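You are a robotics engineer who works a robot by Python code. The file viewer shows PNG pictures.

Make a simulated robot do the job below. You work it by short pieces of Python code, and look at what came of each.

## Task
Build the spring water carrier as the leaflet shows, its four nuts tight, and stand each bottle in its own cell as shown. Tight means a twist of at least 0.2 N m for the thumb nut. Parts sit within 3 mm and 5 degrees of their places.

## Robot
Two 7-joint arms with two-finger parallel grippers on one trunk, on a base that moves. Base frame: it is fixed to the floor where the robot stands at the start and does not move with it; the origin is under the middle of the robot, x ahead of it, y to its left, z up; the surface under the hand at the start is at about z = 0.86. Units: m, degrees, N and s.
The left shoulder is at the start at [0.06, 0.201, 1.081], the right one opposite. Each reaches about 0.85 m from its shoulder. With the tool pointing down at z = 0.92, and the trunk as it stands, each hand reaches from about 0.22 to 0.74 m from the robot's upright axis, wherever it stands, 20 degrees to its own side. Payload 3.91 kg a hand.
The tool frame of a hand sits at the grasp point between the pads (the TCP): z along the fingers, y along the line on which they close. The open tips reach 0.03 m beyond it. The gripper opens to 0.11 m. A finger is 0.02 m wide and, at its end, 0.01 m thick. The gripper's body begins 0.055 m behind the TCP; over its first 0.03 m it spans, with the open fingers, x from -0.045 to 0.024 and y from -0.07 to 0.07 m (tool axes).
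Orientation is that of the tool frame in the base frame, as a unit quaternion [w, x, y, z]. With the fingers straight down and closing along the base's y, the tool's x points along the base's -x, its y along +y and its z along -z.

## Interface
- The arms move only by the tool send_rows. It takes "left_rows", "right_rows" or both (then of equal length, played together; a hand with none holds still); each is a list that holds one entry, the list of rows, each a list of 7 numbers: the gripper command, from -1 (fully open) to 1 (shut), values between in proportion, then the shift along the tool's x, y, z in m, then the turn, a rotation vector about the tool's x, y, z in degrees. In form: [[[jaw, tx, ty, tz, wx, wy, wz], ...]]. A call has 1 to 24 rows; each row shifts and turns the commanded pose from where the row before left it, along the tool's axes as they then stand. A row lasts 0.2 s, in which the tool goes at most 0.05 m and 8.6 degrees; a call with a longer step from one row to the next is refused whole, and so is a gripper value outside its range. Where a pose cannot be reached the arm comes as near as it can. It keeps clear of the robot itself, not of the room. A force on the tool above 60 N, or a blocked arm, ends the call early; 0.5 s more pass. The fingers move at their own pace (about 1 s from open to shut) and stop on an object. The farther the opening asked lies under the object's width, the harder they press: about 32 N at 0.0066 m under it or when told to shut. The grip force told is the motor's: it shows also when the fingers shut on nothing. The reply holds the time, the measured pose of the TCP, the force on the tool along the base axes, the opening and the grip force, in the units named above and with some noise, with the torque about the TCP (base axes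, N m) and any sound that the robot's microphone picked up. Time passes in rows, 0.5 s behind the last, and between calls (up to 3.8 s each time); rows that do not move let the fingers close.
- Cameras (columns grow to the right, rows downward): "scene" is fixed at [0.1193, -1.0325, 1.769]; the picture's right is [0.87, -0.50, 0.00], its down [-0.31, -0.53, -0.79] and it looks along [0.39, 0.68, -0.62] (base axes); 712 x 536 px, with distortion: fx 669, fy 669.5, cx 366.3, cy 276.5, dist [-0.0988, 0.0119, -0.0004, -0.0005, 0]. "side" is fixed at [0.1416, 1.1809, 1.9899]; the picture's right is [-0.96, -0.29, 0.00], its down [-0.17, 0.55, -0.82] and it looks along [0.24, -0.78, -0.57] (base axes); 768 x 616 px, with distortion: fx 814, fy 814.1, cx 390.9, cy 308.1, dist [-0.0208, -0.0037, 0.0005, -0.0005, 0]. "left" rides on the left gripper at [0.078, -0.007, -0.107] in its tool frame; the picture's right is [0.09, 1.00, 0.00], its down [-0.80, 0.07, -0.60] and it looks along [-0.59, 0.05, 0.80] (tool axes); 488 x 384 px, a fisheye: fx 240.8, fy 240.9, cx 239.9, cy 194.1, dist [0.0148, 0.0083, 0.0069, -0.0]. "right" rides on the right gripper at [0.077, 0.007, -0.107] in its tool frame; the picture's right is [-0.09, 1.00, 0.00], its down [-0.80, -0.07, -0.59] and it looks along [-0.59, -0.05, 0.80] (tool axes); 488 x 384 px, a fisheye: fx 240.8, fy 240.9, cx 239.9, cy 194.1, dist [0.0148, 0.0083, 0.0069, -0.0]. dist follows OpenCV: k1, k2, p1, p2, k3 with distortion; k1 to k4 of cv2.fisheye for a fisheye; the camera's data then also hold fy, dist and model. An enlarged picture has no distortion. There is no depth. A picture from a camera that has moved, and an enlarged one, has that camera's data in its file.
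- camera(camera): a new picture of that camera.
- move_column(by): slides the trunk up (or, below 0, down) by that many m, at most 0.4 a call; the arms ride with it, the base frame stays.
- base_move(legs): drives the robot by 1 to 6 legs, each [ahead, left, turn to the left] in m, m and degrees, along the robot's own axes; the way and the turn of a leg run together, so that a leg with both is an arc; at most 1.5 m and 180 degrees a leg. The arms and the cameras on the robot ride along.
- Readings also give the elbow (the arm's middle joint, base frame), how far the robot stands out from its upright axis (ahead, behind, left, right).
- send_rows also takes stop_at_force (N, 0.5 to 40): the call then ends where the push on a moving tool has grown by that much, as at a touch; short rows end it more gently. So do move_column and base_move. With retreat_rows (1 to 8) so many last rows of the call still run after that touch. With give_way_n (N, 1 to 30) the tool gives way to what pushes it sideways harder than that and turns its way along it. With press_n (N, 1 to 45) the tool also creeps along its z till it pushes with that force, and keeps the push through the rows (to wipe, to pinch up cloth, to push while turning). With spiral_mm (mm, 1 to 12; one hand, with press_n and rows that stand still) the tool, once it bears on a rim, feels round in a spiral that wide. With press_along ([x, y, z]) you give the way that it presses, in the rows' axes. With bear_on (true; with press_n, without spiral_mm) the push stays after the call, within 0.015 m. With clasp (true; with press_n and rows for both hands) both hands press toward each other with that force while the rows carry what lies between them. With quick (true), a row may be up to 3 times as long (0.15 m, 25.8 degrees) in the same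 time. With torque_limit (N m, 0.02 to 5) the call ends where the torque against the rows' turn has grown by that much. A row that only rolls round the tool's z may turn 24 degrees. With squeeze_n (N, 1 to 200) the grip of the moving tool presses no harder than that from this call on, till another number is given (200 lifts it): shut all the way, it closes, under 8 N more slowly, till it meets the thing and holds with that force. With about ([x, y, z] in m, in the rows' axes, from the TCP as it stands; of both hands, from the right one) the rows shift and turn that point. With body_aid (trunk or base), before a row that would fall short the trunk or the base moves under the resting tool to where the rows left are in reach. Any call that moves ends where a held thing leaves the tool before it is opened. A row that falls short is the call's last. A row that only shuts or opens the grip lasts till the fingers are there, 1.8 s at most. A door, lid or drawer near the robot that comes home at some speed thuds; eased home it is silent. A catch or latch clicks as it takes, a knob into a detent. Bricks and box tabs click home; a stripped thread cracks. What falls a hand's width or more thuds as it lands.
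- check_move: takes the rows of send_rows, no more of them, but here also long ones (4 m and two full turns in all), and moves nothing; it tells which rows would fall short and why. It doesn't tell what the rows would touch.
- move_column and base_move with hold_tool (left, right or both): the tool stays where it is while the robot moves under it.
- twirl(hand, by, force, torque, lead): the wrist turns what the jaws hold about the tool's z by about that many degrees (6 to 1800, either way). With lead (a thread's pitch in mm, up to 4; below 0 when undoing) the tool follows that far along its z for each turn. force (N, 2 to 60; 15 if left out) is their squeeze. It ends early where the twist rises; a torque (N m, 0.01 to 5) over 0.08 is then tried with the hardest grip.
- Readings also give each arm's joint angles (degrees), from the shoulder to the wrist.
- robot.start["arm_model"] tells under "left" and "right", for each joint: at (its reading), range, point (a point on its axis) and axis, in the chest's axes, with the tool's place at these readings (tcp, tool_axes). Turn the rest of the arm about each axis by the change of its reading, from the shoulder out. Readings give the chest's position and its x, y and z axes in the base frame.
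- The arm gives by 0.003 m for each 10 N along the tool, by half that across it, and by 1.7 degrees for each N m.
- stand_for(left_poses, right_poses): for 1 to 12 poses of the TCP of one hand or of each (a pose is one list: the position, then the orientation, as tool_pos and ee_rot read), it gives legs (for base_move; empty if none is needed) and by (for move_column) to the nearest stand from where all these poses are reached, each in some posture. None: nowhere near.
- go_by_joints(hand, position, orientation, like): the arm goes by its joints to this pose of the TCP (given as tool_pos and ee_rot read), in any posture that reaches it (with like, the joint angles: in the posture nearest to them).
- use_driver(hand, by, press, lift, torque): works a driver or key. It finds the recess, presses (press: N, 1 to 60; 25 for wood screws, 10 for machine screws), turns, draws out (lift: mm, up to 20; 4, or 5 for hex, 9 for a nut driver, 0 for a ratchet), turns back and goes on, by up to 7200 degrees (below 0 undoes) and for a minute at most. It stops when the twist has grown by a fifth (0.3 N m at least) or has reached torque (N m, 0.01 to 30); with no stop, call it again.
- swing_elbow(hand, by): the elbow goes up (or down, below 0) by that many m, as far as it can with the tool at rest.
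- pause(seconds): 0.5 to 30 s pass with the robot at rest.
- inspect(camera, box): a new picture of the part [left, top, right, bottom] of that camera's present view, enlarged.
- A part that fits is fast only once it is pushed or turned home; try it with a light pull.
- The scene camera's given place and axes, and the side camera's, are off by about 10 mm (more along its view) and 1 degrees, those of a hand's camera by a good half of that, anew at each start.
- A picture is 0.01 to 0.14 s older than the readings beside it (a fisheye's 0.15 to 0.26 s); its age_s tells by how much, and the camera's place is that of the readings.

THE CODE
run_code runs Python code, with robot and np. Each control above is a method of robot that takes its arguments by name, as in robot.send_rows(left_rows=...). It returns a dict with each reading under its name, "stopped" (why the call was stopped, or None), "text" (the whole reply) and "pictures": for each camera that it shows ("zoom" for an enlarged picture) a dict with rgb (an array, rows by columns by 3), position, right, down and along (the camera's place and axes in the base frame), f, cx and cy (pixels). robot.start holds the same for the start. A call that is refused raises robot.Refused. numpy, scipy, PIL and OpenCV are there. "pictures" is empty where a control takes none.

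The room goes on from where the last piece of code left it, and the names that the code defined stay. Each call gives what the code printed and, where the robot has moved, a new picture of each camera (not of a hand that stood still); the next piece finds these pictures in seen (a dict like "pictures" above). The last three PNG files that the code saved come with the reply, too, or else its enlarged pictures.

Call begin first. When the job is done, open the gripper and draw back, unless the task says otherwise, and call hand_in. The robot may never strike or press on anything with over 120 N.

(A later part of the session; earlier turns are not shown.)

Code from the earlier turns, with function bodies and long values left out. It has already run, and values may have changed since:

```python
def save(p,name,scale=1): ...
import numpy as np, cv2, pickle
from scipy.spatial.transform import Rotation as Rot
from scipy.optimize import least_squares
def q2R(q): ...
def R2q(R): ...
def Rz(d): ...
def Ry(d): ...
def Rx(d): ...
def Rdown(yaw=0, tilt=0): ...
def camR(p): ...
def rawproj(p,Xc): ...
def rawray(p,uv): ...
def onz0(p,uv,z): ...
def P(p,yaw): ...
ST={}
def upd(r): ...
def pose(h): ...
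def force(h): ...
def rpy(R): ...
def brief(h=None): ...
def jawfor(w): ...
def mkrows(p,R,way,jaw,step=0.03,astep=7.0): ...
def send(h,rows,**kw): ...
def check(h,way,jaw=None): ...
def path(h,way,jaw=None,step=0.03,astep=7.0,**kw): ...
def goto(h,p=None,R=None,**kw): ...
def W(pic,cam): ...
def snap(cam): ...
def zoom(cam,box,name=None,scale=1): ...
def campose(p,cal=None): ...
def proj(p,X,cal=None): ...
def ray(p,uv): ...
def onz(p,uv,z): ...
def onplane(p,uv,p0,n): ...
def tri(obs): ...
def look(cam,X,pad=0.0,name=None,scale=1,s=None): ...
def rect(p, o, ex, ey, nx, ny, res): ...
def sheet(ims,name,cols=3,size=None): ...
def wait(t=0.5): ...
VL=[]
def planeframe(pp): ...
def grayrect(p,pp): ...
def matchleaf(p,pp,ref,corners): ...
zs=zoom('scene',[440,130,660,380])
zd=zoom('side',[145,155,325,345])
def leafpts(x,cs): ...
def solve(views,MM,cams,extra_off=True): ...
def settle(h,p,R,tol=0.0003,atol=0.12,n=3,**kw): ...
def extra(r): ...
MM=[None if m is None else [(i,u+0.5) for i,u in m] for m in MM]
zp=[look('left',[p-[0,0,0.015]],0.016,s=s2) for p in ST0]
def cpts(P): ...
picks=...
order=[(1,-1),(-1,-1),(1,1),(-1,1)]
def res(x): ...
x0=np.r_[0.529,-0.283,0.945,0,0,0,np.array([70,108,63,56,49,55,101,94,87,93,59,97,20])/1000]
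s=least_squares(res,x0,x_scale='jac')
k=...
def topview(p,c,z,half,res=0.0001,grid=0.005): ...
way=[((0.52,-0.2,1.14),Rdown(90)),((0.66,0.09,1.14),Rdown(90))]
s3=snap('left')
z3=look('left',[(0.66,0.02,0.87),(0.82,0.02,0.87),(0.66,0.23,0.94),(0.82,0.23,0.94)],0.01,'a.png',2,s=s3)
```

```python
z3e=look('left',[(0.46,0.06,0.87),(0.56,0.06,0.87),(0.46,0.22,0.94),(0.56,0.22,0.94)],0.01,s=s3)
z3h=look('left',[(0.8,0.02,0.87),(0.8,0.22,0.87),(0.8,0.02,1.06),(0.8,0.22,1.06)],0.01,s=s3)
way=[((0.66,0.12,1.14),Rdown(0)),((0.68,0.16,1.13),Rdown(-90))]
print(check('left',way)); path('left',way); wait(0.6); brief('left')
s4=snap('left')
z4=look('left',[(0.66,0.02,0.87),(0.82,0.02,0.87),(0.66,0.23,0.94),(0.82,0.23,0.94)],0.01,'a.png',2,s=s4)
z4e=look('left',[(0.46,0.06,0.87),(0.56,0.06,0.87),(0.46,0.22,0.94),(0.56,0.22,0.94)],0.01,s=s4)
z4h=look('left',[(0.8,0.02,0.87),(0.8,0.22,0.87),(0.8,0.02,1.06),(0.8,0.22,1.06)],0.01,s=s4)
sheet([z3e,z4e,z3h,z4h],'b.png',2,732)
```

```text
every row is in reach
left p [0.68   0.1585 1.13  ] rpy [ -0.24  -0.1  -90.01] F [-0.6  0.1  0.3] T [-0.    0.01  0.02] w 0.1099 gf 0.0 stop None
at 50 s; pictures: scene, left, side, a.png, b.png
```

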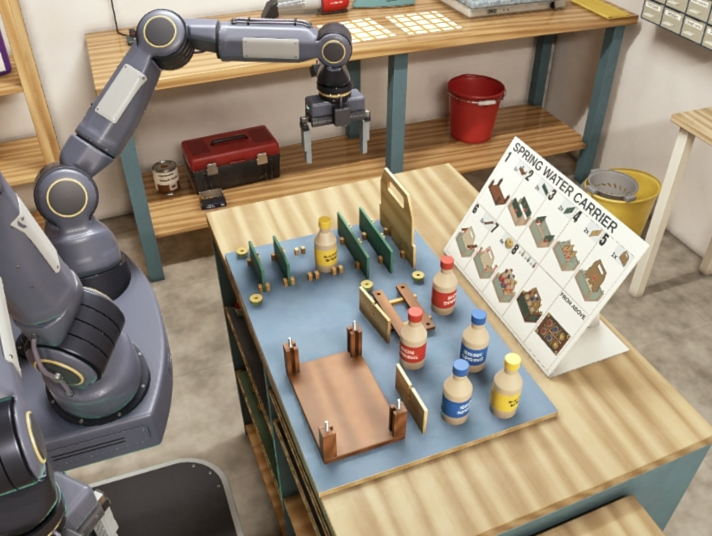

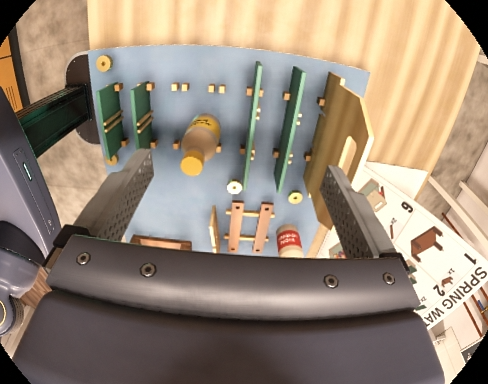

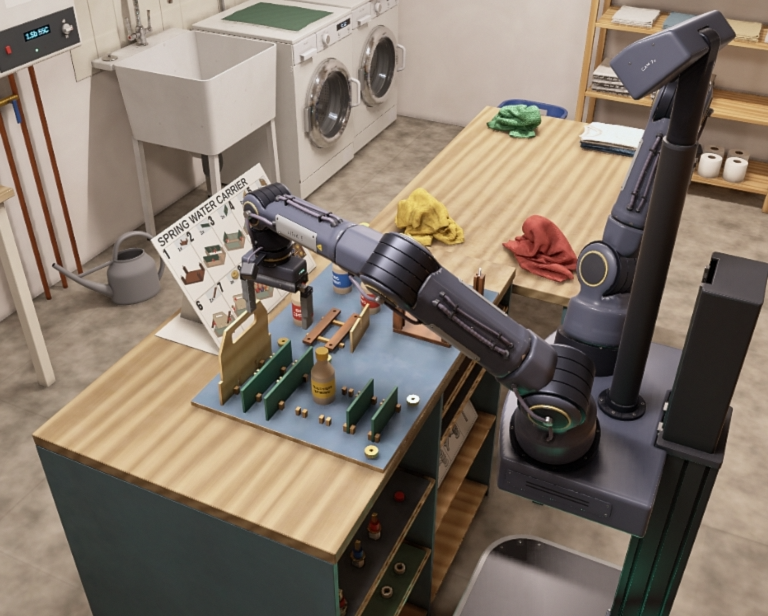

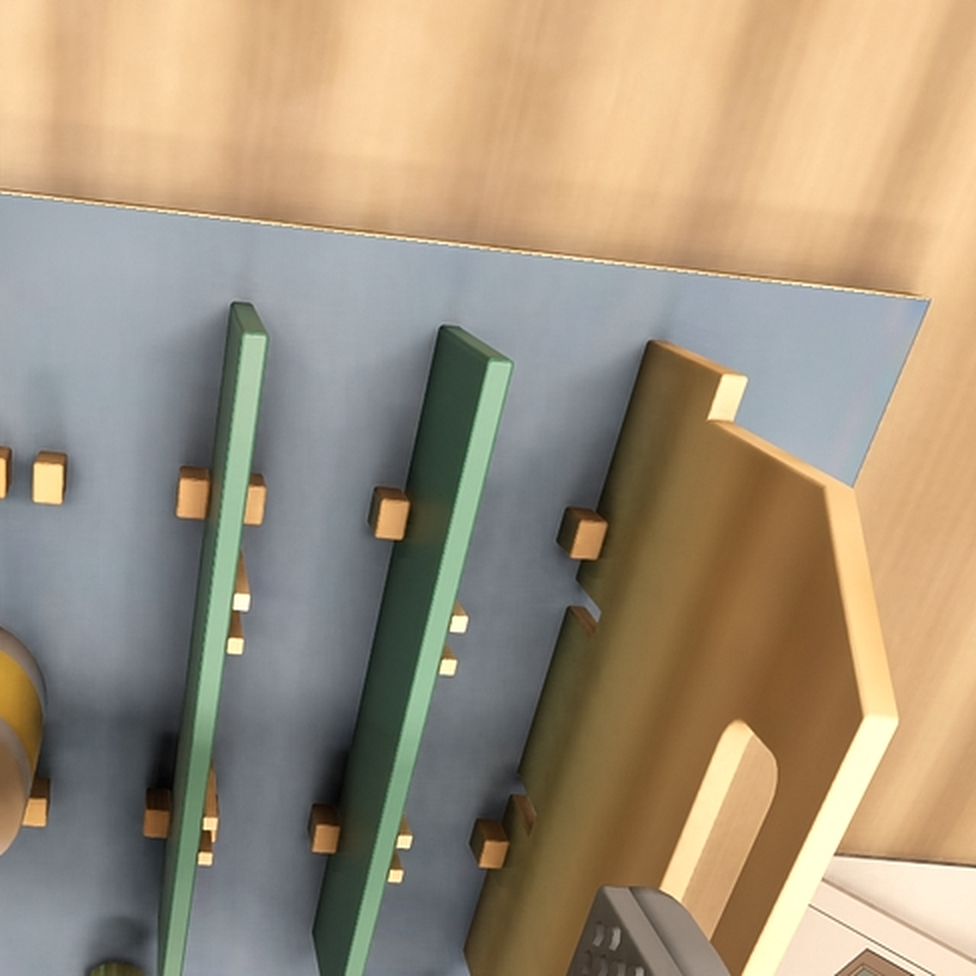

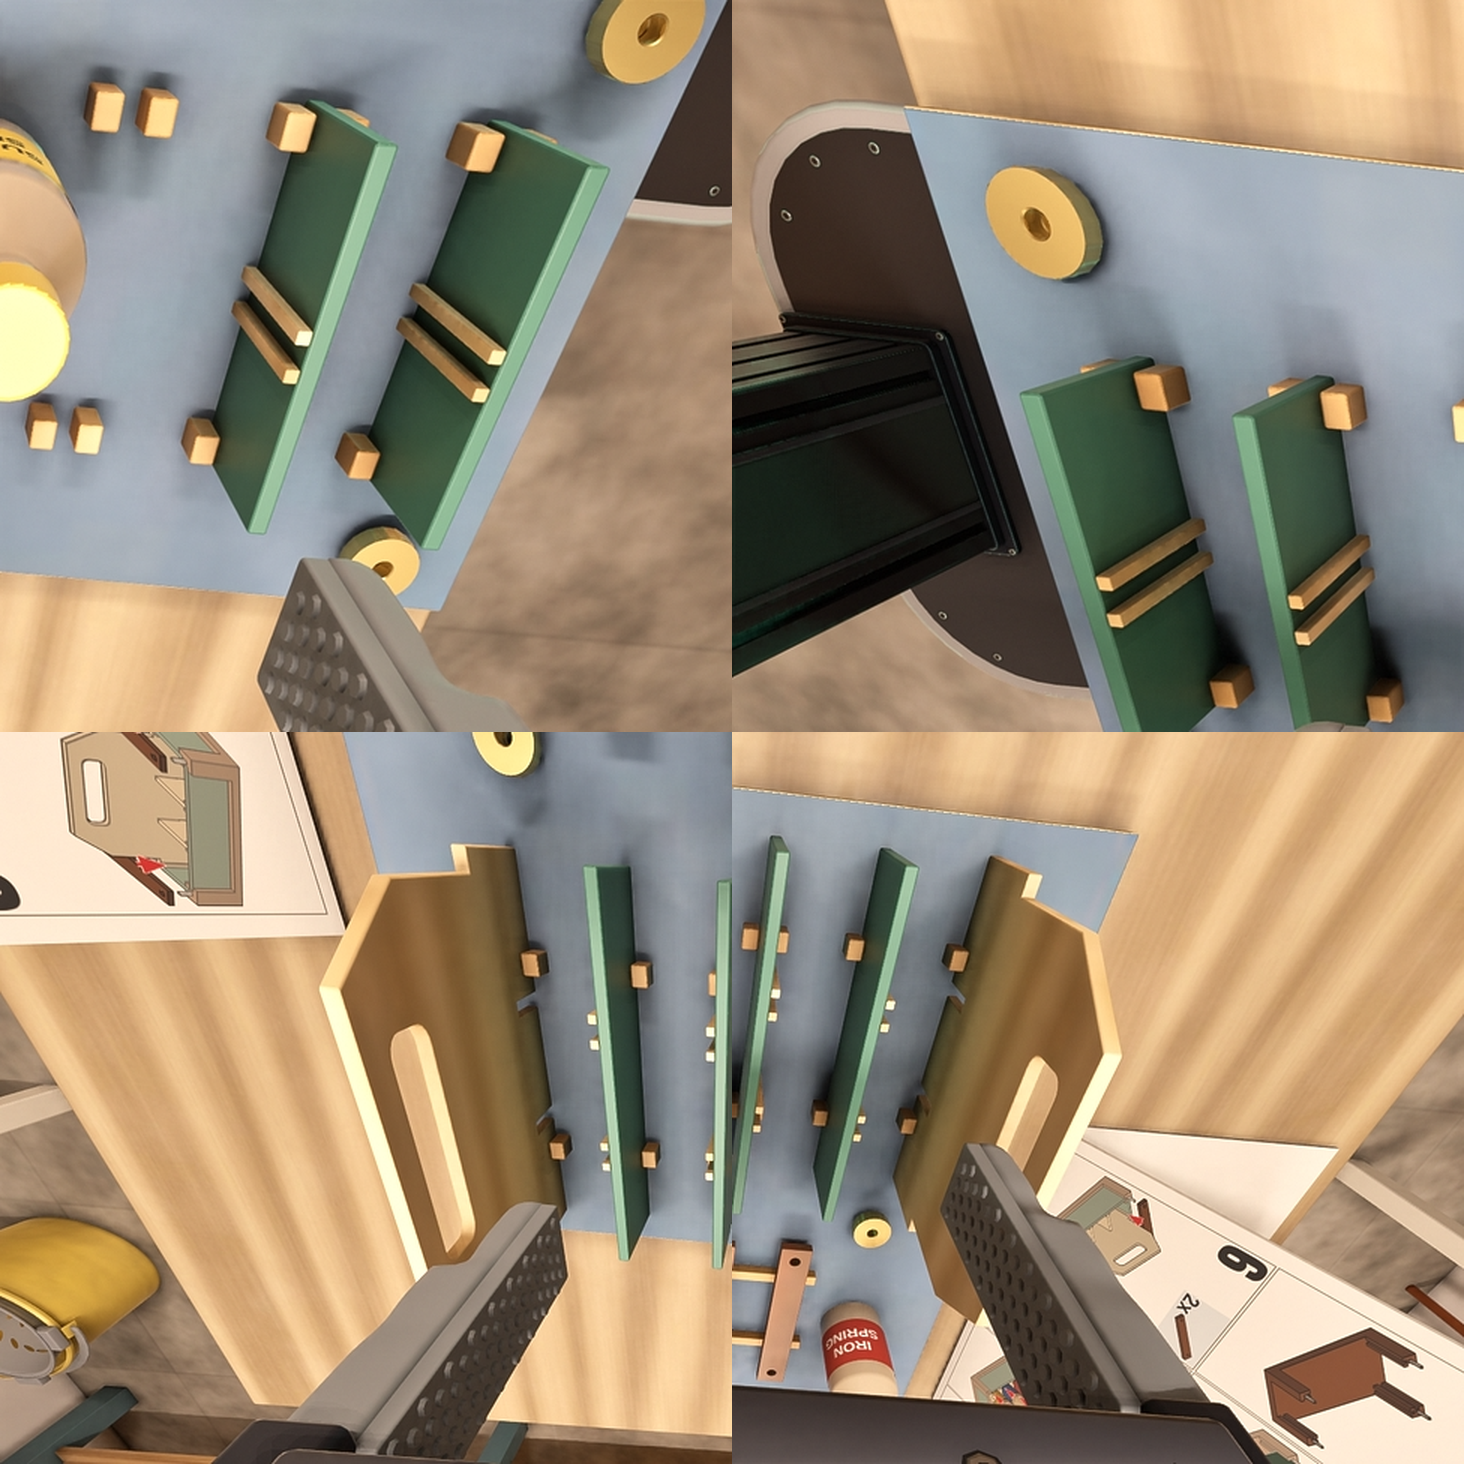

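```python
h2=lambda *u:np.array(u)/2
t15=lambda *u:(np.array(u)%732)/1.5
def T(n,*obs):
    X,e=tri(obs); print(n,X,[float(v) for v in e]); return X
T('w1 top +v',(z3,h2(642,861)),(z4,h2(254,335)))
T('w2 top +v',(z3,h2(467,846)),(z4,h2(500,362)))
T('w2 bot +v near',(z3,h2(515,760)),(z4,h2(441,326)))
T('w1 top -v',(z3,h2(653,138)),(z4h,t15(736,1216)))
T('w2 top -v',(z3,h2(403,110)),(z4h,t15(828,1220)))
T('w2 bot -v near',(z3,h2(480,108)),(z4h,t15(813,1167)))
T('w2 rib',(z3,h2(433,671)),(z4,h2(459,624)))
T('w2 rib',(z3,h2(430,634)),(z4,h2(448,667)))
T('w2 rib',(z3,h2(411,445)),(z4,h2(404,841)))
T('w2 rib',(z3,h2(407,398)),(z4,h2(395,875)))
T('e1 top +v',(z3e,t15(431,547)),(z4e,t15(1029,395)))
T('e2 top +v',(z3e,t15(257,532)),(z4e,t15(1242,417)))
T('e2 rib',(z3e,t15(289,377)),(z4e,t15(1295,602)))
T('e2 rib',(z3e,t15(304,339)),(z4e,t15(1302,638)))
T('handle hole top-v',(z3h,t15(330,990)),(z4h,t15(1040,1225)))
T('peg',(z3,h2(498,321)),(z4,h2(323,840)))
T('nut',(z3e,t15(381,571)),(z4e,t15(1036,224)))
T('ycap',(s3,(269,120)),(s4,(192,165)))
for n,p,u in [('e1 -v',z3e,t15(600,168)),('e2 -v',z3e,t15(387,145)),('w1 -v',z3,h2(653,138)),('w2 -v',z3,h2(403,110))]: print(n,onz(p,u,0.937))
for n,p,u in [('h top -v',z3h,t15(340,991)),('h top +v',z4h,t15(1103,1053)),('h shoulder +v',z4,h2(722,374)),('h shoulder2 +v',z4,h2(707,420)),('h knee',z4,h2(826,485)),('h bot +v',z4,h2(648,341)),('h bot -v',z3,h2(261,73)),('h sh -v',z3,h2(170,68)),('h sh2 -v',z3,h2(178,123))]: print(n,onplane(p,u,(0.795,0,0),(1,0,0)))
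# gripper body corners in tool frame (assume face at x=+0.024)
p,R=pose('left')
for u in [(67,234),(48,281),(403,259),(419,308),(48,290),(14,360),(418,313),(444,375),(57,226),(88,230),(373,252),(400,252),(150,150),(330,165)]:
    o,d=ray(s4,u); o=R.T@(o-p); d=R.T@d; print(u,o+d*(0.024-o[0])/d[0],o+d*(0.010-o[0])/d[0])
```

```text
w1 top +v [0.6983 0.2051 0.9321] [0.88, 0.88]
w2 top +v [0.7522 0.2051 0.9324] [0.68, 0.68]
w2 bot +v near [0.7499 0.2053 0.873 ] [0.94, 0.94]
w1 top -v [0.6986 0.0215 0.9337] [0.9, 0.9]
w2 top -v [0.753  0.0218 0.93  ] [0.92, 0.92]
w2 bot -v near [0.75   0.0213 0.8709] [0.87, 0.87]
w2 rib [0.7576 0.1489 0.9319] [0.71, 0.71]
w2 rib [0.7575 0.1382 0.9319] [0.77, 0.77]
w2 rib [0.7574 0.0895 0.9321] [0.65, 0.65]
w2 rib [0.7573 0.0788 0.932 ] [0.66, 0.66]
e1 top +v [0.4824 0.167  0.9308] [0.78, 0.78]
e2 top +v [0.5367 0.1671 0.9312] [0.92, 0.92]
e2 rib [0.5422 0.119  0.9319] [0.61, 0.61]
e2 rib [0.5419 0.1082 0.9319] [0.97, 0.97]
handle hole top-v [0.8413 0.0672 0.9814] [1.94, 1.94]
peg [0.7436 0.0664 0.8902] [0.65, 0.65]
nut [0.4696 0.2005 0.8862] [0.7, 0.7]
ycap [0.63   0.0956 0.9922] [1.14, 1.14]
e1 -v [0.4851 0.0588 0.937 ]
e2 -v [0.5383 0.0588 0.937 ]
w1 -v [0.6974 0.0215 0.937 ]
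w2 -v [0.7501 0.0216 0.937 ]
h top -v [0.795  0.0542 1.0419]
h top +v [0.795  0.1742 1.0437]
h shoulder +v [0.795  0.2089 0.9473]
h shoulder2 +v [0.795  0.2004 0.9477]
h knee [0.795  0.1999 1.0049]
h bot +v [0.795  0.2092 0.8995]
h bot -v [0.795  0.0189 0.8948]
h sh -v [0.795  0.0189 0.9431]
h sh2 -v [0.795  0.028  0.9441]
(67, 234) [ 0.024  -0.0551 -0.0555] [ 0.01   -0.0685 -0.0443]
(48, 281) [ 0.024  -0.0518 -0.0735] [ 0.01   -0.0643 -0.067 ]
(403, 259) [ 0.024   0.058  -0.0559] [ 0.01    0.0739 -0.0448]
(419, 308) [ 0.024   0.0548 -0.0752] [ 0.01    0.0699 -0.0692]
(48, 290) [ 0.024  -0.0502 -0.0762] [ 0.01   -0.0623 -0.0703]
(14, 360) [ 0.024  -0.0503 -0.0968] [ 0.01   -0.0625 -0.0963]
(418, 313) [ 0.024   0.0536 -0.0768] [ 0.01    0.0683 -0.0711]
(444, 375) [ 0.024   0.0543 -0.0964] [ 0.01    0.0693 -0.0958]
(57, 226) [ 0.024  -0.0613 -0.0529] [ 0.01   -0.0763 -0.041 ]
(88, 230) [ 0.024  -0.0481 -0.0523] [ 0.01   -0.0597 -0.0403]
(373, 252) [ 0.024   0.0461 -0.0525] [ 0.01    0.0589 -0.0405]
(400, 252) [ 0.024   0.0583 -0.0527] [ 0.01    0.0743 -0.0408]
(150, 150) [ 0.024  -0.0443  0.0041] [ 0.01   -0.0549  0.0307]
(330, 165) [0.024  0.047  0.0052] [0.01   0.06   0.0321]
at 50 s; pictures: none, as the robot has not moved
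```

```python
def jaws(h,w=None,val=None,n=1,**kw):
    v=jawfor(w) if val is None else val
    return send(h,[[v,0,0,0,0,0,0]]*n,**kw)
p,R=pose('left')
fo=[look('left',[p+R@np.array([0,sy*0.058,0.02])],0.018) for sy in (-1,1)]; fo_pose=pose('left'); fo_w=ST['left_gripper_width']
jaws('left',0.024); wait(0.5); brief('left')
p,R=pose('left')
fc=look('left',[p+R@np.array([0,0,0.015])],0.022); fc_pose=pose('left'); fc_w=ST['left_gripper_width']
g1=look('scene',[p+[0,0,0.06]],0.1,'a.png',1.6); g2=look('side',[p+[0,0,0.06]],0.1,'b.png',1.5)
sheet(fo+[fc],'c.png',3,640)
```

```text
left p [0.6802 0.1588 1.13  ] rpy [  0.01  -0.16 -89.85] F [ 0.7 -0.1 -0.4] T [ 0.02  0.04 -0.03] w 0.0242 gf 0.1 stop None
at 51 s; pictures: scene, left, side, a.png, b.png, c.png
```

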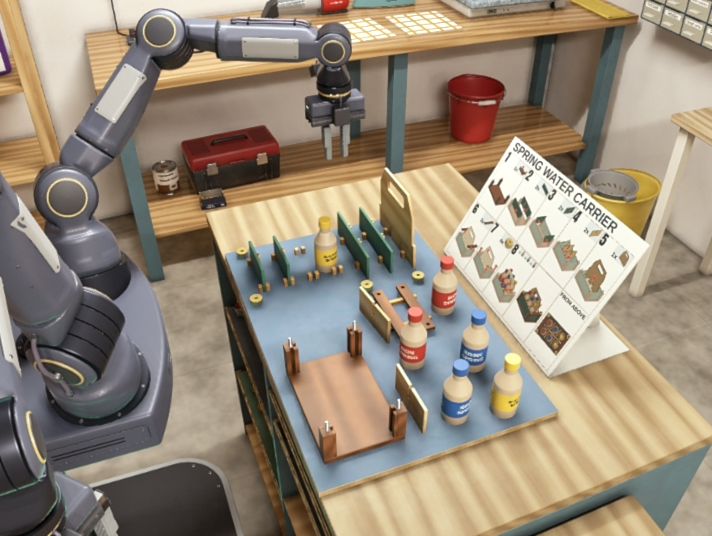

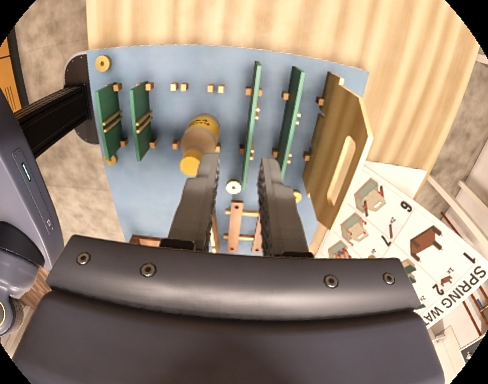

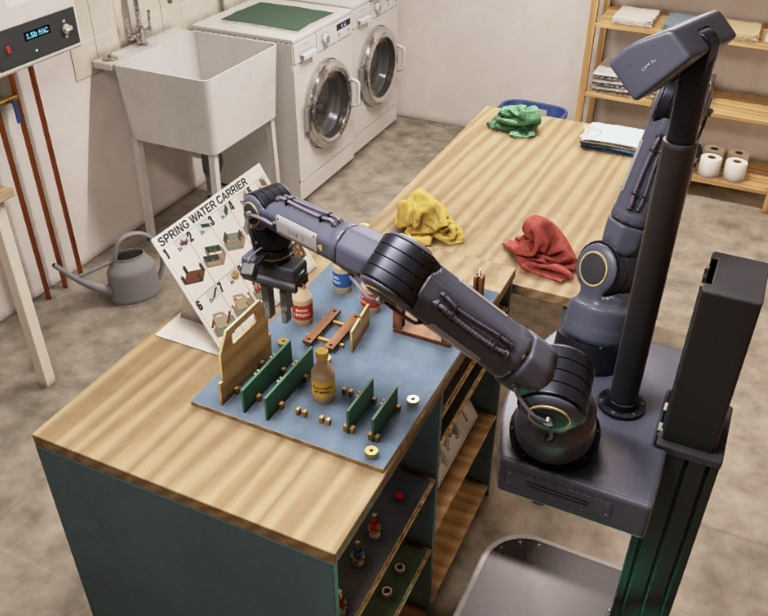

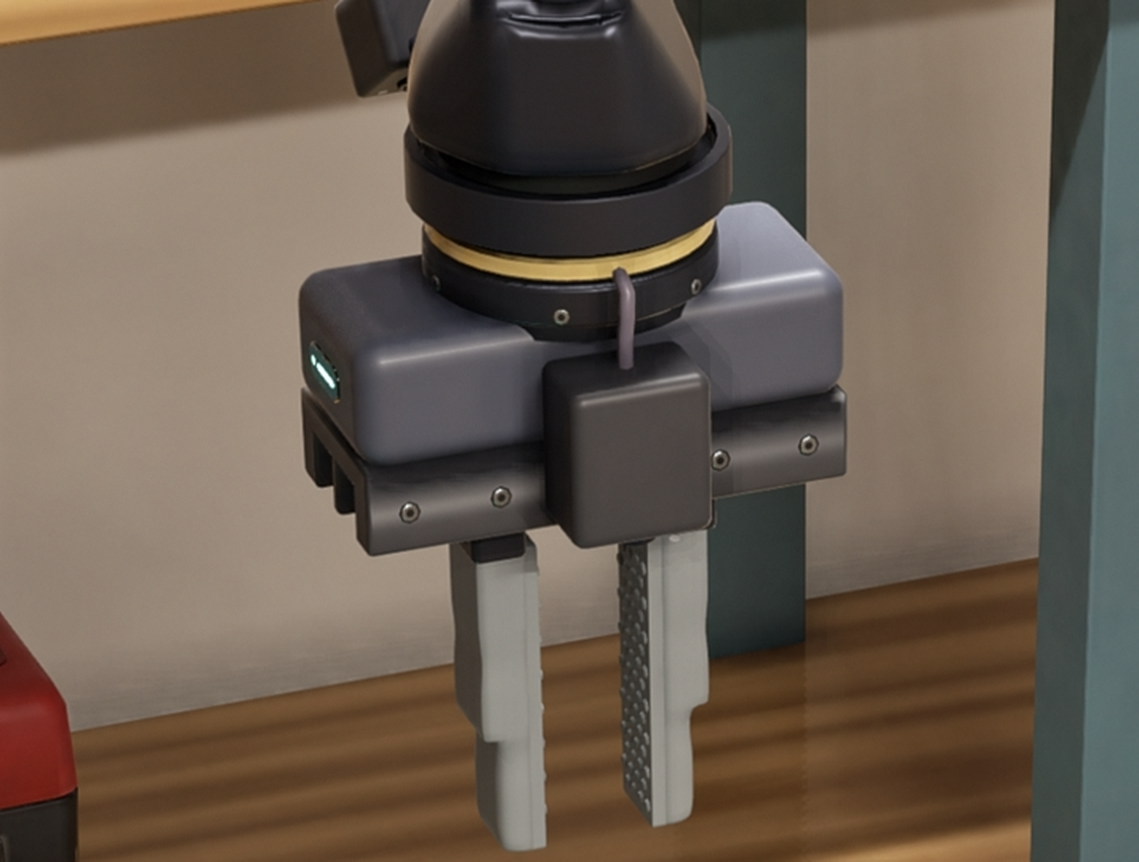

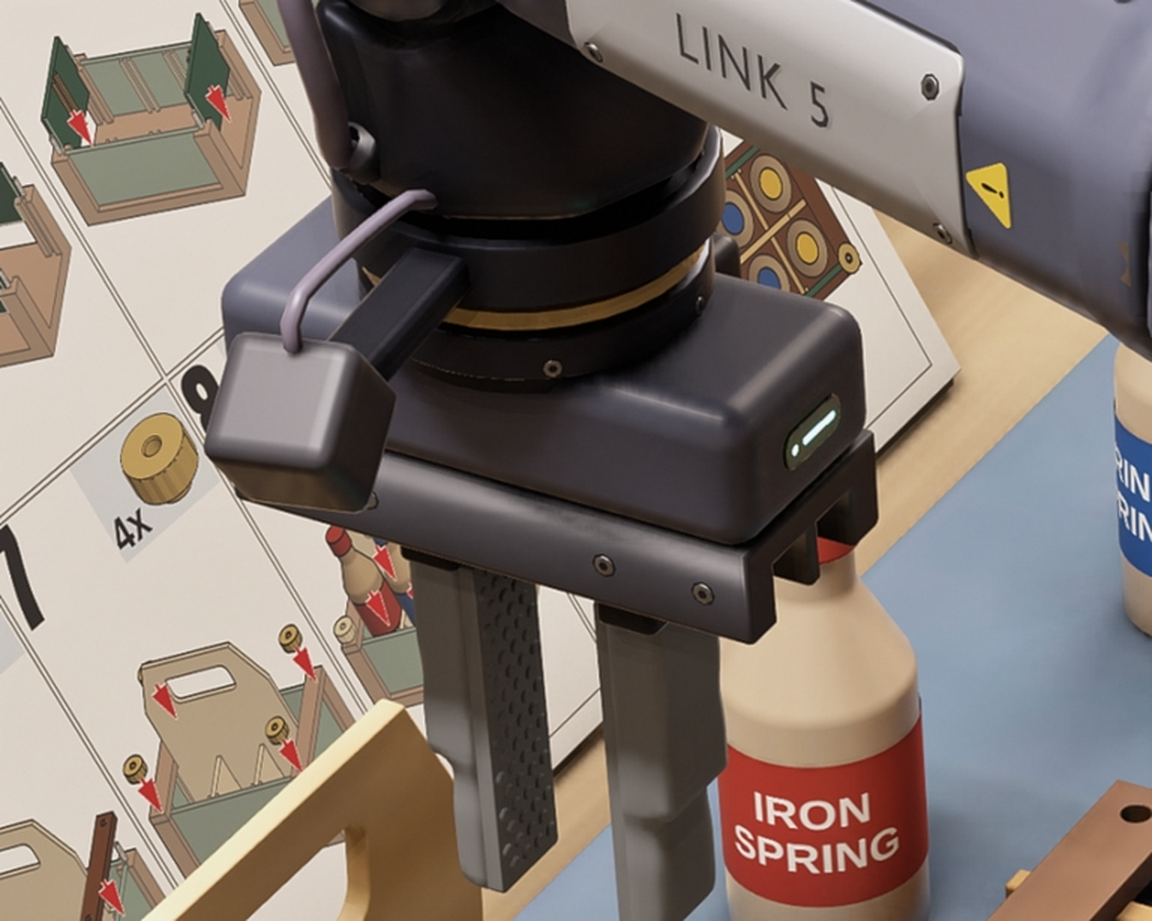

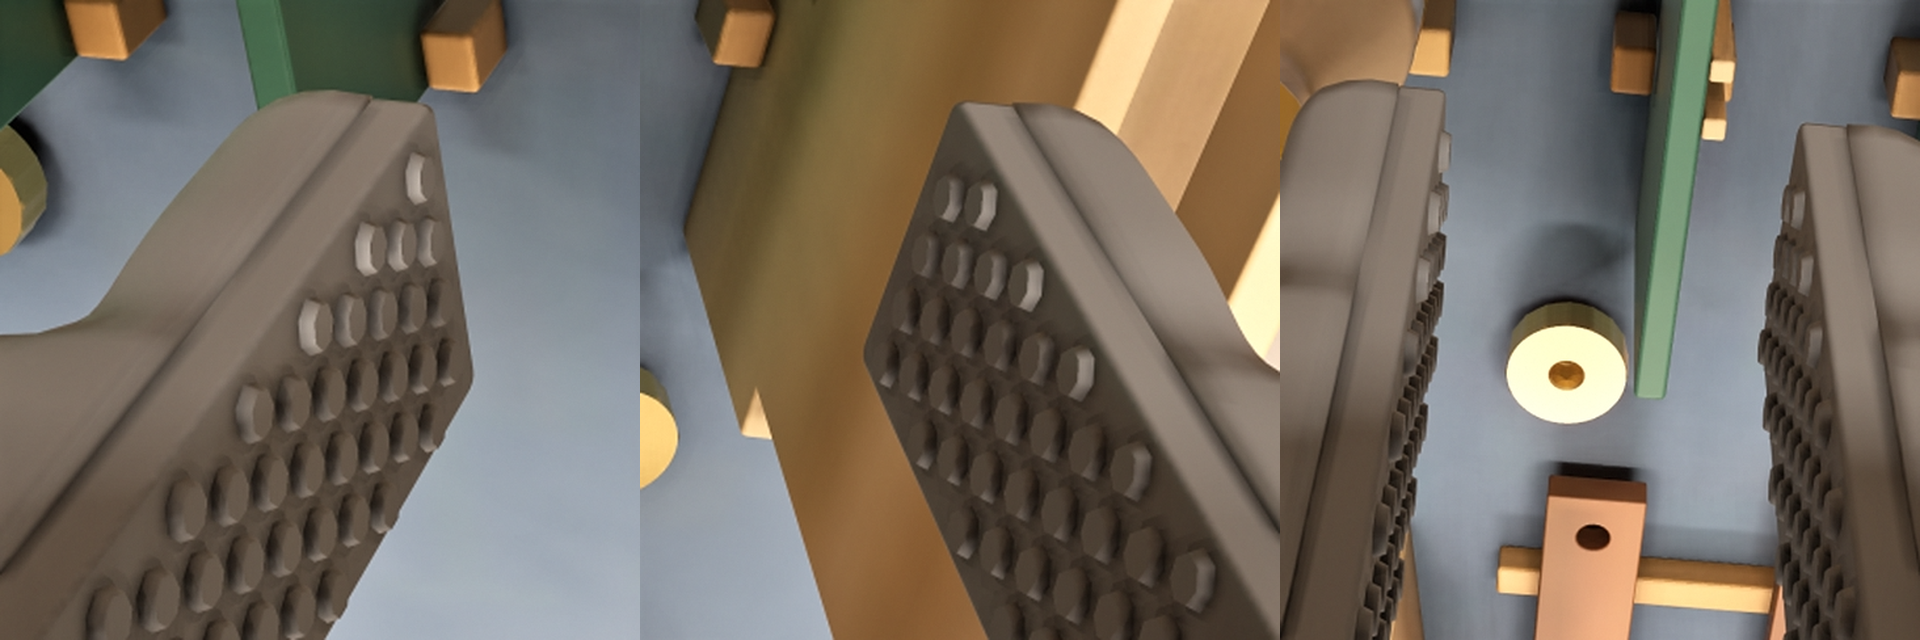

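```python
p,R=pose('left')
for u in [(371,555),(846,474),(546,848),(654,827)]:
    z=-0.055 if u[1]<600 else 0.03
    X=onz(g1,np.array(u)/1.6,(p+R@[0,0,z])[2]); print(u,R.T@(X-p))
for u in [(752,644),(878,524),(243,500),(503,891),(557,839)]:
    z=-0.055 if u[1]<700 else 0.03
    X=onz(g2,np.array(u)/1.5,(p+R@[0,0,z])[2]); print(u,R.T@(X-p))
k=488/640
for pic,ps,u in [(fo[0],fo_pose,(434,104)),(fo[0],fo_pose,(474,384)),(fo[1],fo_pose,(318,102)),(fo[1],fo_pose,(223,357)),(fc,fc_pose,(166,91)),(fc,fc_pose,(521,124))]:
    p,R=ps; o,d=ray(pic,np.array(u)*k); o=R.T@(o-p); d=R.T@d; print(u,o+d*(0.03-o[2])/d[2])
print('cam in tool',o)
print(onplane(z3h,t15(340,991),(0.804,0,0),(1,0,0)),onplane(z4h,t15(1103,1053),(0.804,0,0),(1,0,0)))
hs=zoom('side',[205,290,285,410],'a.png',1.5)
```

```text
(371, 555) [-0.0213 -0.0546 -0.055 ]
(846, 474) [-0.021   0.0551 -0.0549]
(546, 848) [-0.0091 -0.0124  0.03  ]
(654, 827) [-0.0087  0.0138  0.03  ]
(752, 644) [ 0.025  -0.0542 -0.0551]
(878, 524) [-0.0191 -0.055  -0.055 ]
(243, 500) [ 0.0242  0.0541 -0.0551]
(503, 891) [0.0107 0.0145 0.03  ]
(557, 839) [-0.0084  0.0143  0.03  ]
(434, 104) [ 0.0109 -0.0536  0.03  ]
(474, 384) [-0.0086 -0.0538  0.03  ]
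(318, 102) [0.0107 0.0575 0.03  ]
(223, 357) [-0.0086  0.0575  0.03  ]
(166, 91) [ 0.0108 -0.0127  0.03  ]
(521, 124) [0.0106 0.0131 0.03  ]
cam in tool [ 0.0781 -0.0049 -0.099 ]
[0.804  0.0571 1.0284] [0.804  0.1694 1.0296]
at 51 s; pictures: a.png
```

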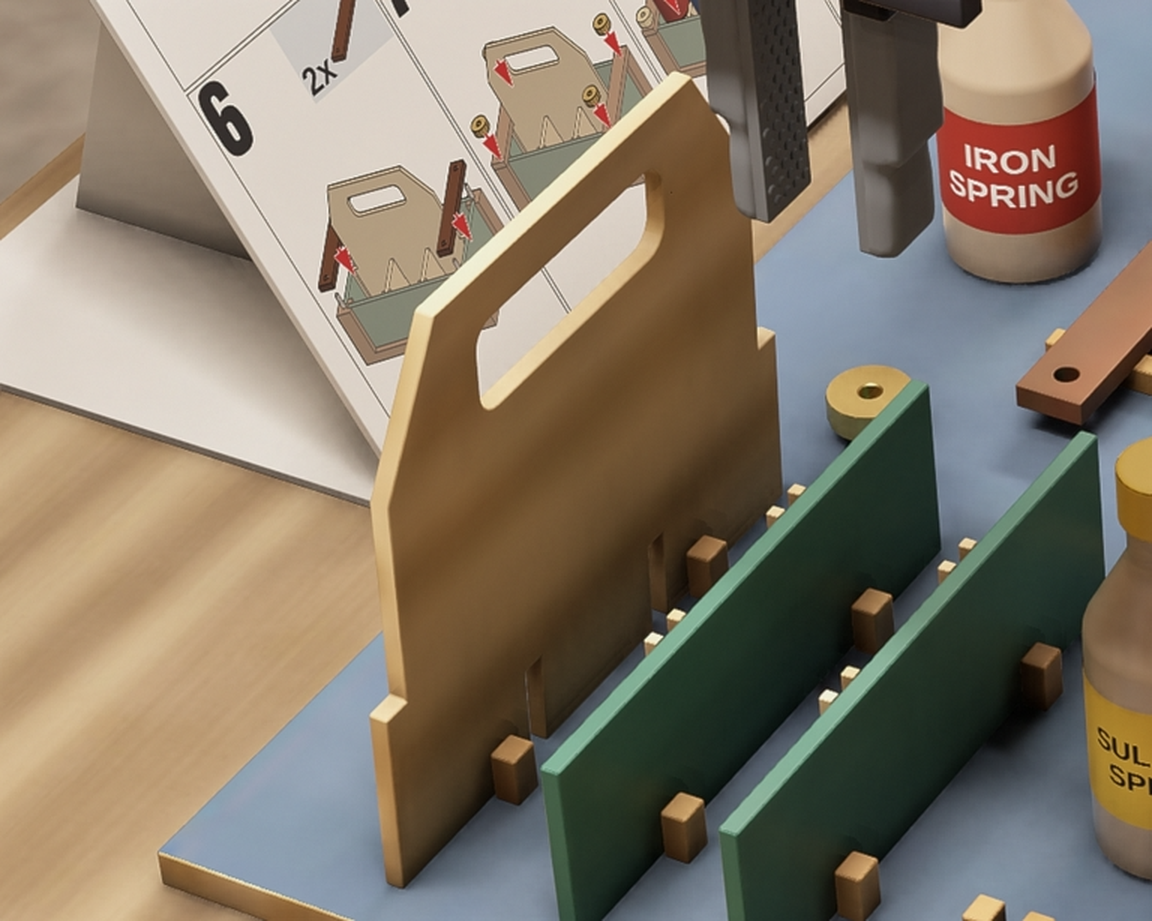

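```python
# nominal mounts
Ms=[];ts=[]
for d in VL:
    p,R=d['pose']; Ms.append(R.T@d['full']['Rs']); ts.append(R.T@(d['full']['ps']-p))
MOUNT={'left':(np.mean(ts,0),Rot.from_matrix(np.array(Ms)).mean().as_matrix())}
print(MOUNT['left'],np.std(ts,0))
def toolpose(pic):
    t,M=MOUNT[pic['cam']]; R=pic['Rs']@M.T; return pic['ps']-R@t,R
def toolview(p,z,half,c=(0,0),res=0.0001):
    pt,R=toolpose(p); n=int(2*half/res)
    im=rect(p,pt+R@[c[0]+half,c[1]-half,z],R[:,1],-R[:,0],n,n,res).copy()
    for g in np.arange(np.ceil((c[1]-half)/0.005),(c[1]+half)/0.005):
        x=int(round((g*0.005-c[1]+half)/res)); cv2.line(im,(x,0),(x,12 if g else n),(0,255,0),1); cv2.putText(im,'%d'%round(g*5),(x-10,24),0,0.4,(0,255,0),1)
    for g in np.arange(np.ceil((c[0]-half)/0.005),(c[0]+half)/0.005):
        y=int(round((c[0]+half-g*0.005)/res)); cv2.line(im,(0,y),(12 if g else n,y),(0,255,0),1); cv2.putText(im,'%d'%round(g*5),(14,y+4),0,0.4,(0,255,0),1)
    return im
sn=snap('left')
sheet([toolview(fc,0.03,0.025),toolview(sn,0.03,0.025),toolview(fo[0],0.03,0.025,(0,-0.055)),toolview(fo[1],0.03,0.025,(0,0.055)),toolview(s4,0.03,0.025,(0,-0.055)),toolview(s4,0.03,0.025,(0,0.055))],'a.png',2)
print({k:v for k,v in fc.items() if k!='rgb'})
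```

```text
(array([ 0.0772, -0.0075, -0.107 ]), array([[ 0.088 , -0.8009, -0.5923],
       [ 0.9961,  0.0705,  0.0526],
       [-0.0004, -0.5946,  0.804 ]])) [0.0006 0.0007 0.0003]
{'position': array([0.7006, 0.1359, 1.2362]), 'right': array([ 0.9982, -0.0593,  0.0016]), 'down': array([-0.0485, -0.8016,  0.5958]), 'along': array([-0.0341, -0.5948, -0.8031]), 'f': 1517.0, 'cx': 256.5, 'cy': 325.1, 'age_s': 0.187, 'cam': 'left', 'Rs': array([[ 0.996 ,  0.0705,  0.0542],
       [ 0.0889, -0.8   , -0.5933],
       [ 0.0016,  0.5958, -0.8031]]), 'ps': array([0.6728, 0.238 , 1.2362])}
at 51 s; pictures: a.png
```

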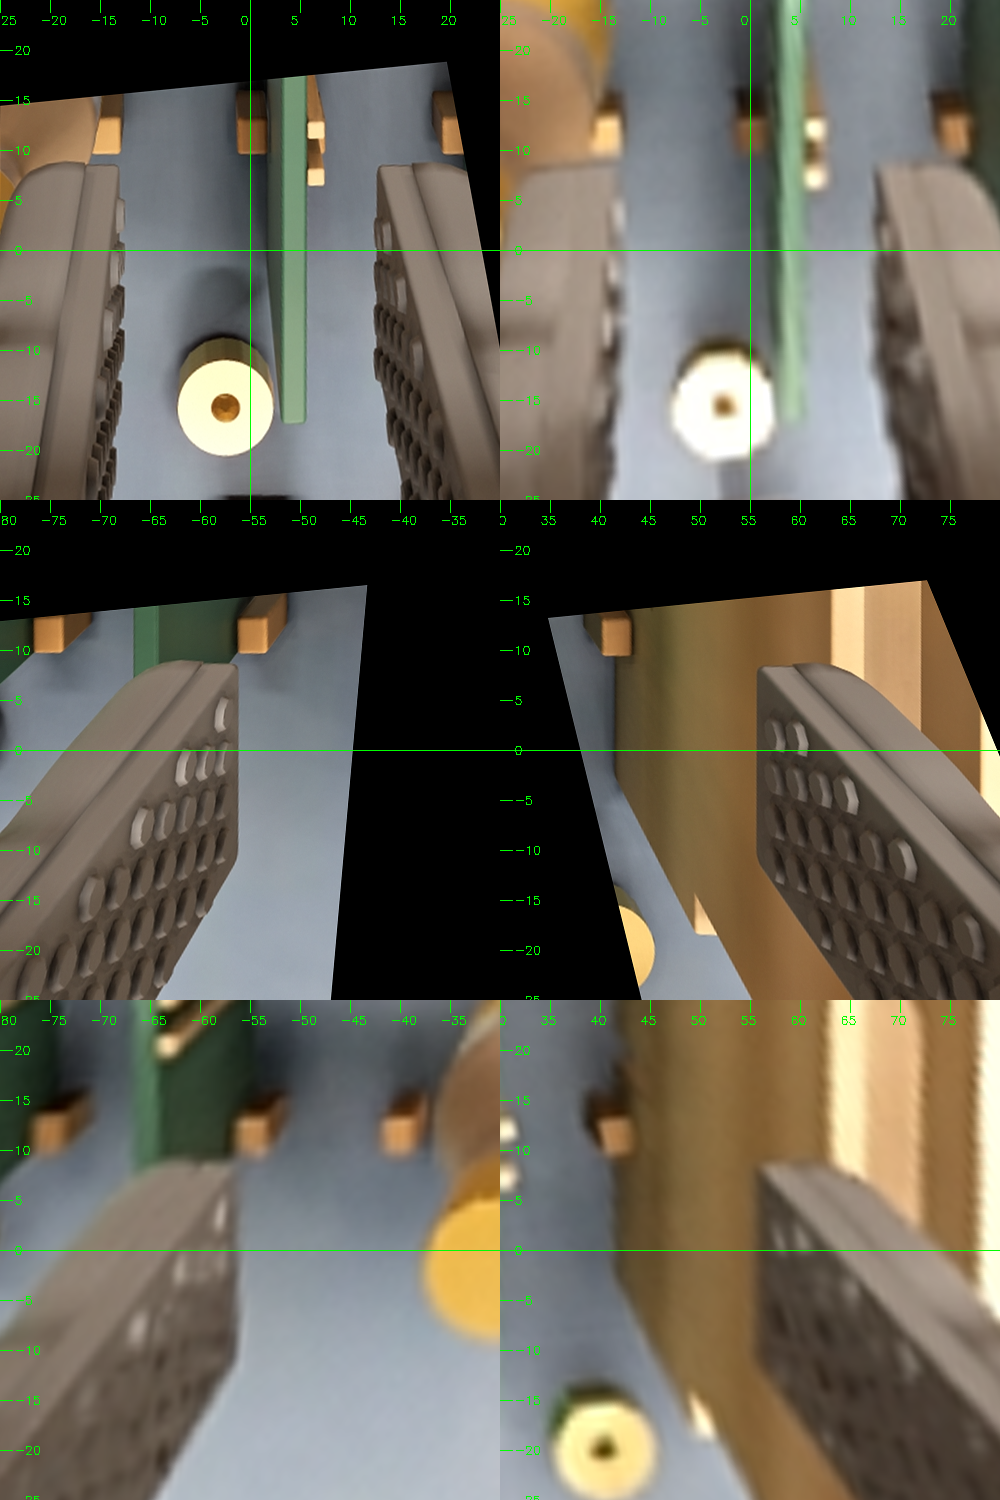

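```python
for d,t,M in zip(VL,ts,Ms): print((t*1000).round(2),np.degrees(Rot.from_matrix(MOUNT['left'][1].T@M).as_rotvec()).round(2))
def variant(pic,ps,usep,useR):
    q=dict(pic); t,M=MOUNT['left']
    R=ps[1] if useR else pic['Rs']@M.T
    p=ps[0] if usep else toolpose(pic)[0]
    q['Rs']=R@M; q['ps']=p+R@t; return q
for usep,useR in [(0,0),(1,0),(1,1)]:
    vv=[zs,zd]+[variant(d['leaf'],d['pose'],usep,useR) for d in VL]
    print('---',usep,useR); s=solve(vv,MM[:12],['scene','side','left'],extra_off=False); print(s.cost)
for i in range(4):
    wait(0.5); sn=snap('left'); print(pose('left')[0],toolpose(sn)[0],rpy(toolpose(sn)[1]),rpy(pose('left')[1]))
```

```text
[  77.38   -8.89 -107.35] [ 0.1  -0.13  0.08]
[  77.05   -8.13 -106.8 ] [-0.14  0.1   0.03]
[  77.69   -6.93 -106.73] [ 0.01 -0.22 -0.03]
[  77.88   -7.49 -106.92] [ 0.1  -0.05 -0.05]
[  77.98   -7.49 -106.99] [-0.08  0.05  0.05]
[  76.54   -6.41 -106.87] [ 0.01  0.06 -0.01]
[  75.76   -6.49 -107.27] [ 0.03  0.01 -0.05]
[  76.95   -7.99 -107.6 ] [ 0.06  0.06 -0.13]
[  77.32   -7.82 -106.76] [-0.12 -0.   -0.05]
[  77.06   -7.39 -106.33] [0.03 0.13 0.15]
--- 0 0
plane [-0.0129  0.0112  0.004 ] off [0. 0.]
scene [-0.6872 -4.7066  7.3514] [-0.7306  0.8118 -0.1901]
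side [-13.1865   5.8824   8.8753] [ 0.0898  0.8044 -0.0472]
left [ 2.0896 -4.0392  6.7724] [-0.3701 -0.4995 -0.6785]
side 2625 274 mean [-0. -0.] sd [0.06 0.08]
left 525 118 mean [2.24 0.68] sd [0.23 0.26]
left 401 235 mean [ 0.46 -0.16] sd [0.16 0.18]
left 561 198 mean [-0.42  0.78] sd [0.17 0.17]
left 186 83 mean [0.48 0.58] sd [0.28 0.23]
left 187 177 mean [-0.27  0.13] sd [0.08 0.12]
left 276 196 mean [-0.46 -0.17] sd [0.12 0.1 ]
left 542 199 mean [-0.09 -1.38] sd [0.11 0.1 ]
left 289 148 mean [ 0.5  -0.21] sd [0.19 0.11]
left 191 237 mean [-0.1  -0.17] sd [0.19 0.19]
left 166 158 mean [-0.3   0.41] sd [0.11 0.16]
417.76280201429785
--- 1 0
plane [-0.0139  0.0068  0.0053] off [0. 0.]
scene [ 4.9929 -2.5447  4.6263] [-0.6901  0.5694 -0.2591]
side [-6.0833  2.5064  7.0114] [-0.0205  0.5954 -0.2007]
left [ 1.5857 -4.5982  7.0134] [-0.3415 -0.3751 -0.7232]
side 2625 274 mean [-0. -0.] sd [0.05 0.08]
left 525 118 mean [0.14 0.21] sd [0.17 0.13]
left 401 235 mean [ 0.22 -0.15] sd [0.11 0.1 ]
left 561 198 mean [-0.32  0.13] sd [0.09 0.12]
left 186 83 mean [ 0.22 -0.01] sd [0.22 0.1 ]
left 187 177 mean [-0.26 -0.21] sd [0.06 0.13]
left 276 196 mean [-0.19  0.24] sd [0.15 0.21]
left 542 199 mean [ 0.57 -0.12] sd [0.17 0.15]
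left 289 148 mean [-0.33 -0.05] sd [0.17 0.15]
left 191 237 mean [-0.2  -0.11] sd [0.12 0.09]
left 166 158 mean [0.15 0.2 ] sd [0.16 0.13]
113.87168061138749
--- 1 1
plane [-0.0128  0.0033  0.0095] off [ 0. -0.]
scene [11.3594  8.2514  2.6849] [-0.3855  0.3779 -0.2527]
side [-0.7635  1.1942  6.0716] [-0.1671  0.4114 -0.0334]
left [ 1.052  -7.2719  9.5635] [-0.3543 -0.4332 -0.5004]
side 2625 274 mean [-0. -0.] sd [0.05 0.07]
left 525 118 mean [-0.51 -0.04] sd [0.17 0.13]
left 401 235 mean [0.29 0.07] sd [0.21 0.17]
left 561 198 mean [-0.38  0.1 ] sd [0.09 0.12]
left 186 83 mean [ 1.19 -0.24] sd [0.26 0.17]
left 187 177 mean [ 0.27 -0.22] sd [0.05 0.07]
left 276 196 mean [-0.18  0.49] sd [0.29 0.28]
left 542 199 mean [ 0.42 -0.67] sd [0.11 0.13]
left 289 148 mean [-1.11  0.22] sd [0.54 0.22]
left 191 237 mean [-0.11  0.16] sd [0.19 0.22]
left 166 158 mean [0.3  0.01] sd [0.2  0.21]
258.8002342973934
[0.6801 0.1588 1.13  ] [0.6805 0.1607 1.1294] [  0.0723  -0.0809 -89.9475] [  0.0118  -0.1616 -89.8501]
[0.6801 0.1588 1.13  ] [0.6805 0.1607 1.1294] [  0.0755  -0.0829 -89.9474] [  0.0118  -0.1616 -89.8501]
[0.6801 0.1588 1.13  ] [0.6805 0.1607 1.1294] [  0.0752  -0.0806 -89.9475] [  0.0118  -0.1616 -89.8501]
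[0.6802 0.1588 1.13  ] [0.6805 0.1607 1.1294] [  0.0778  -0.0826 -89.9457] [  0.0118  -0.1616 -89.8501]
at 53 s; pictures: scene, side
```

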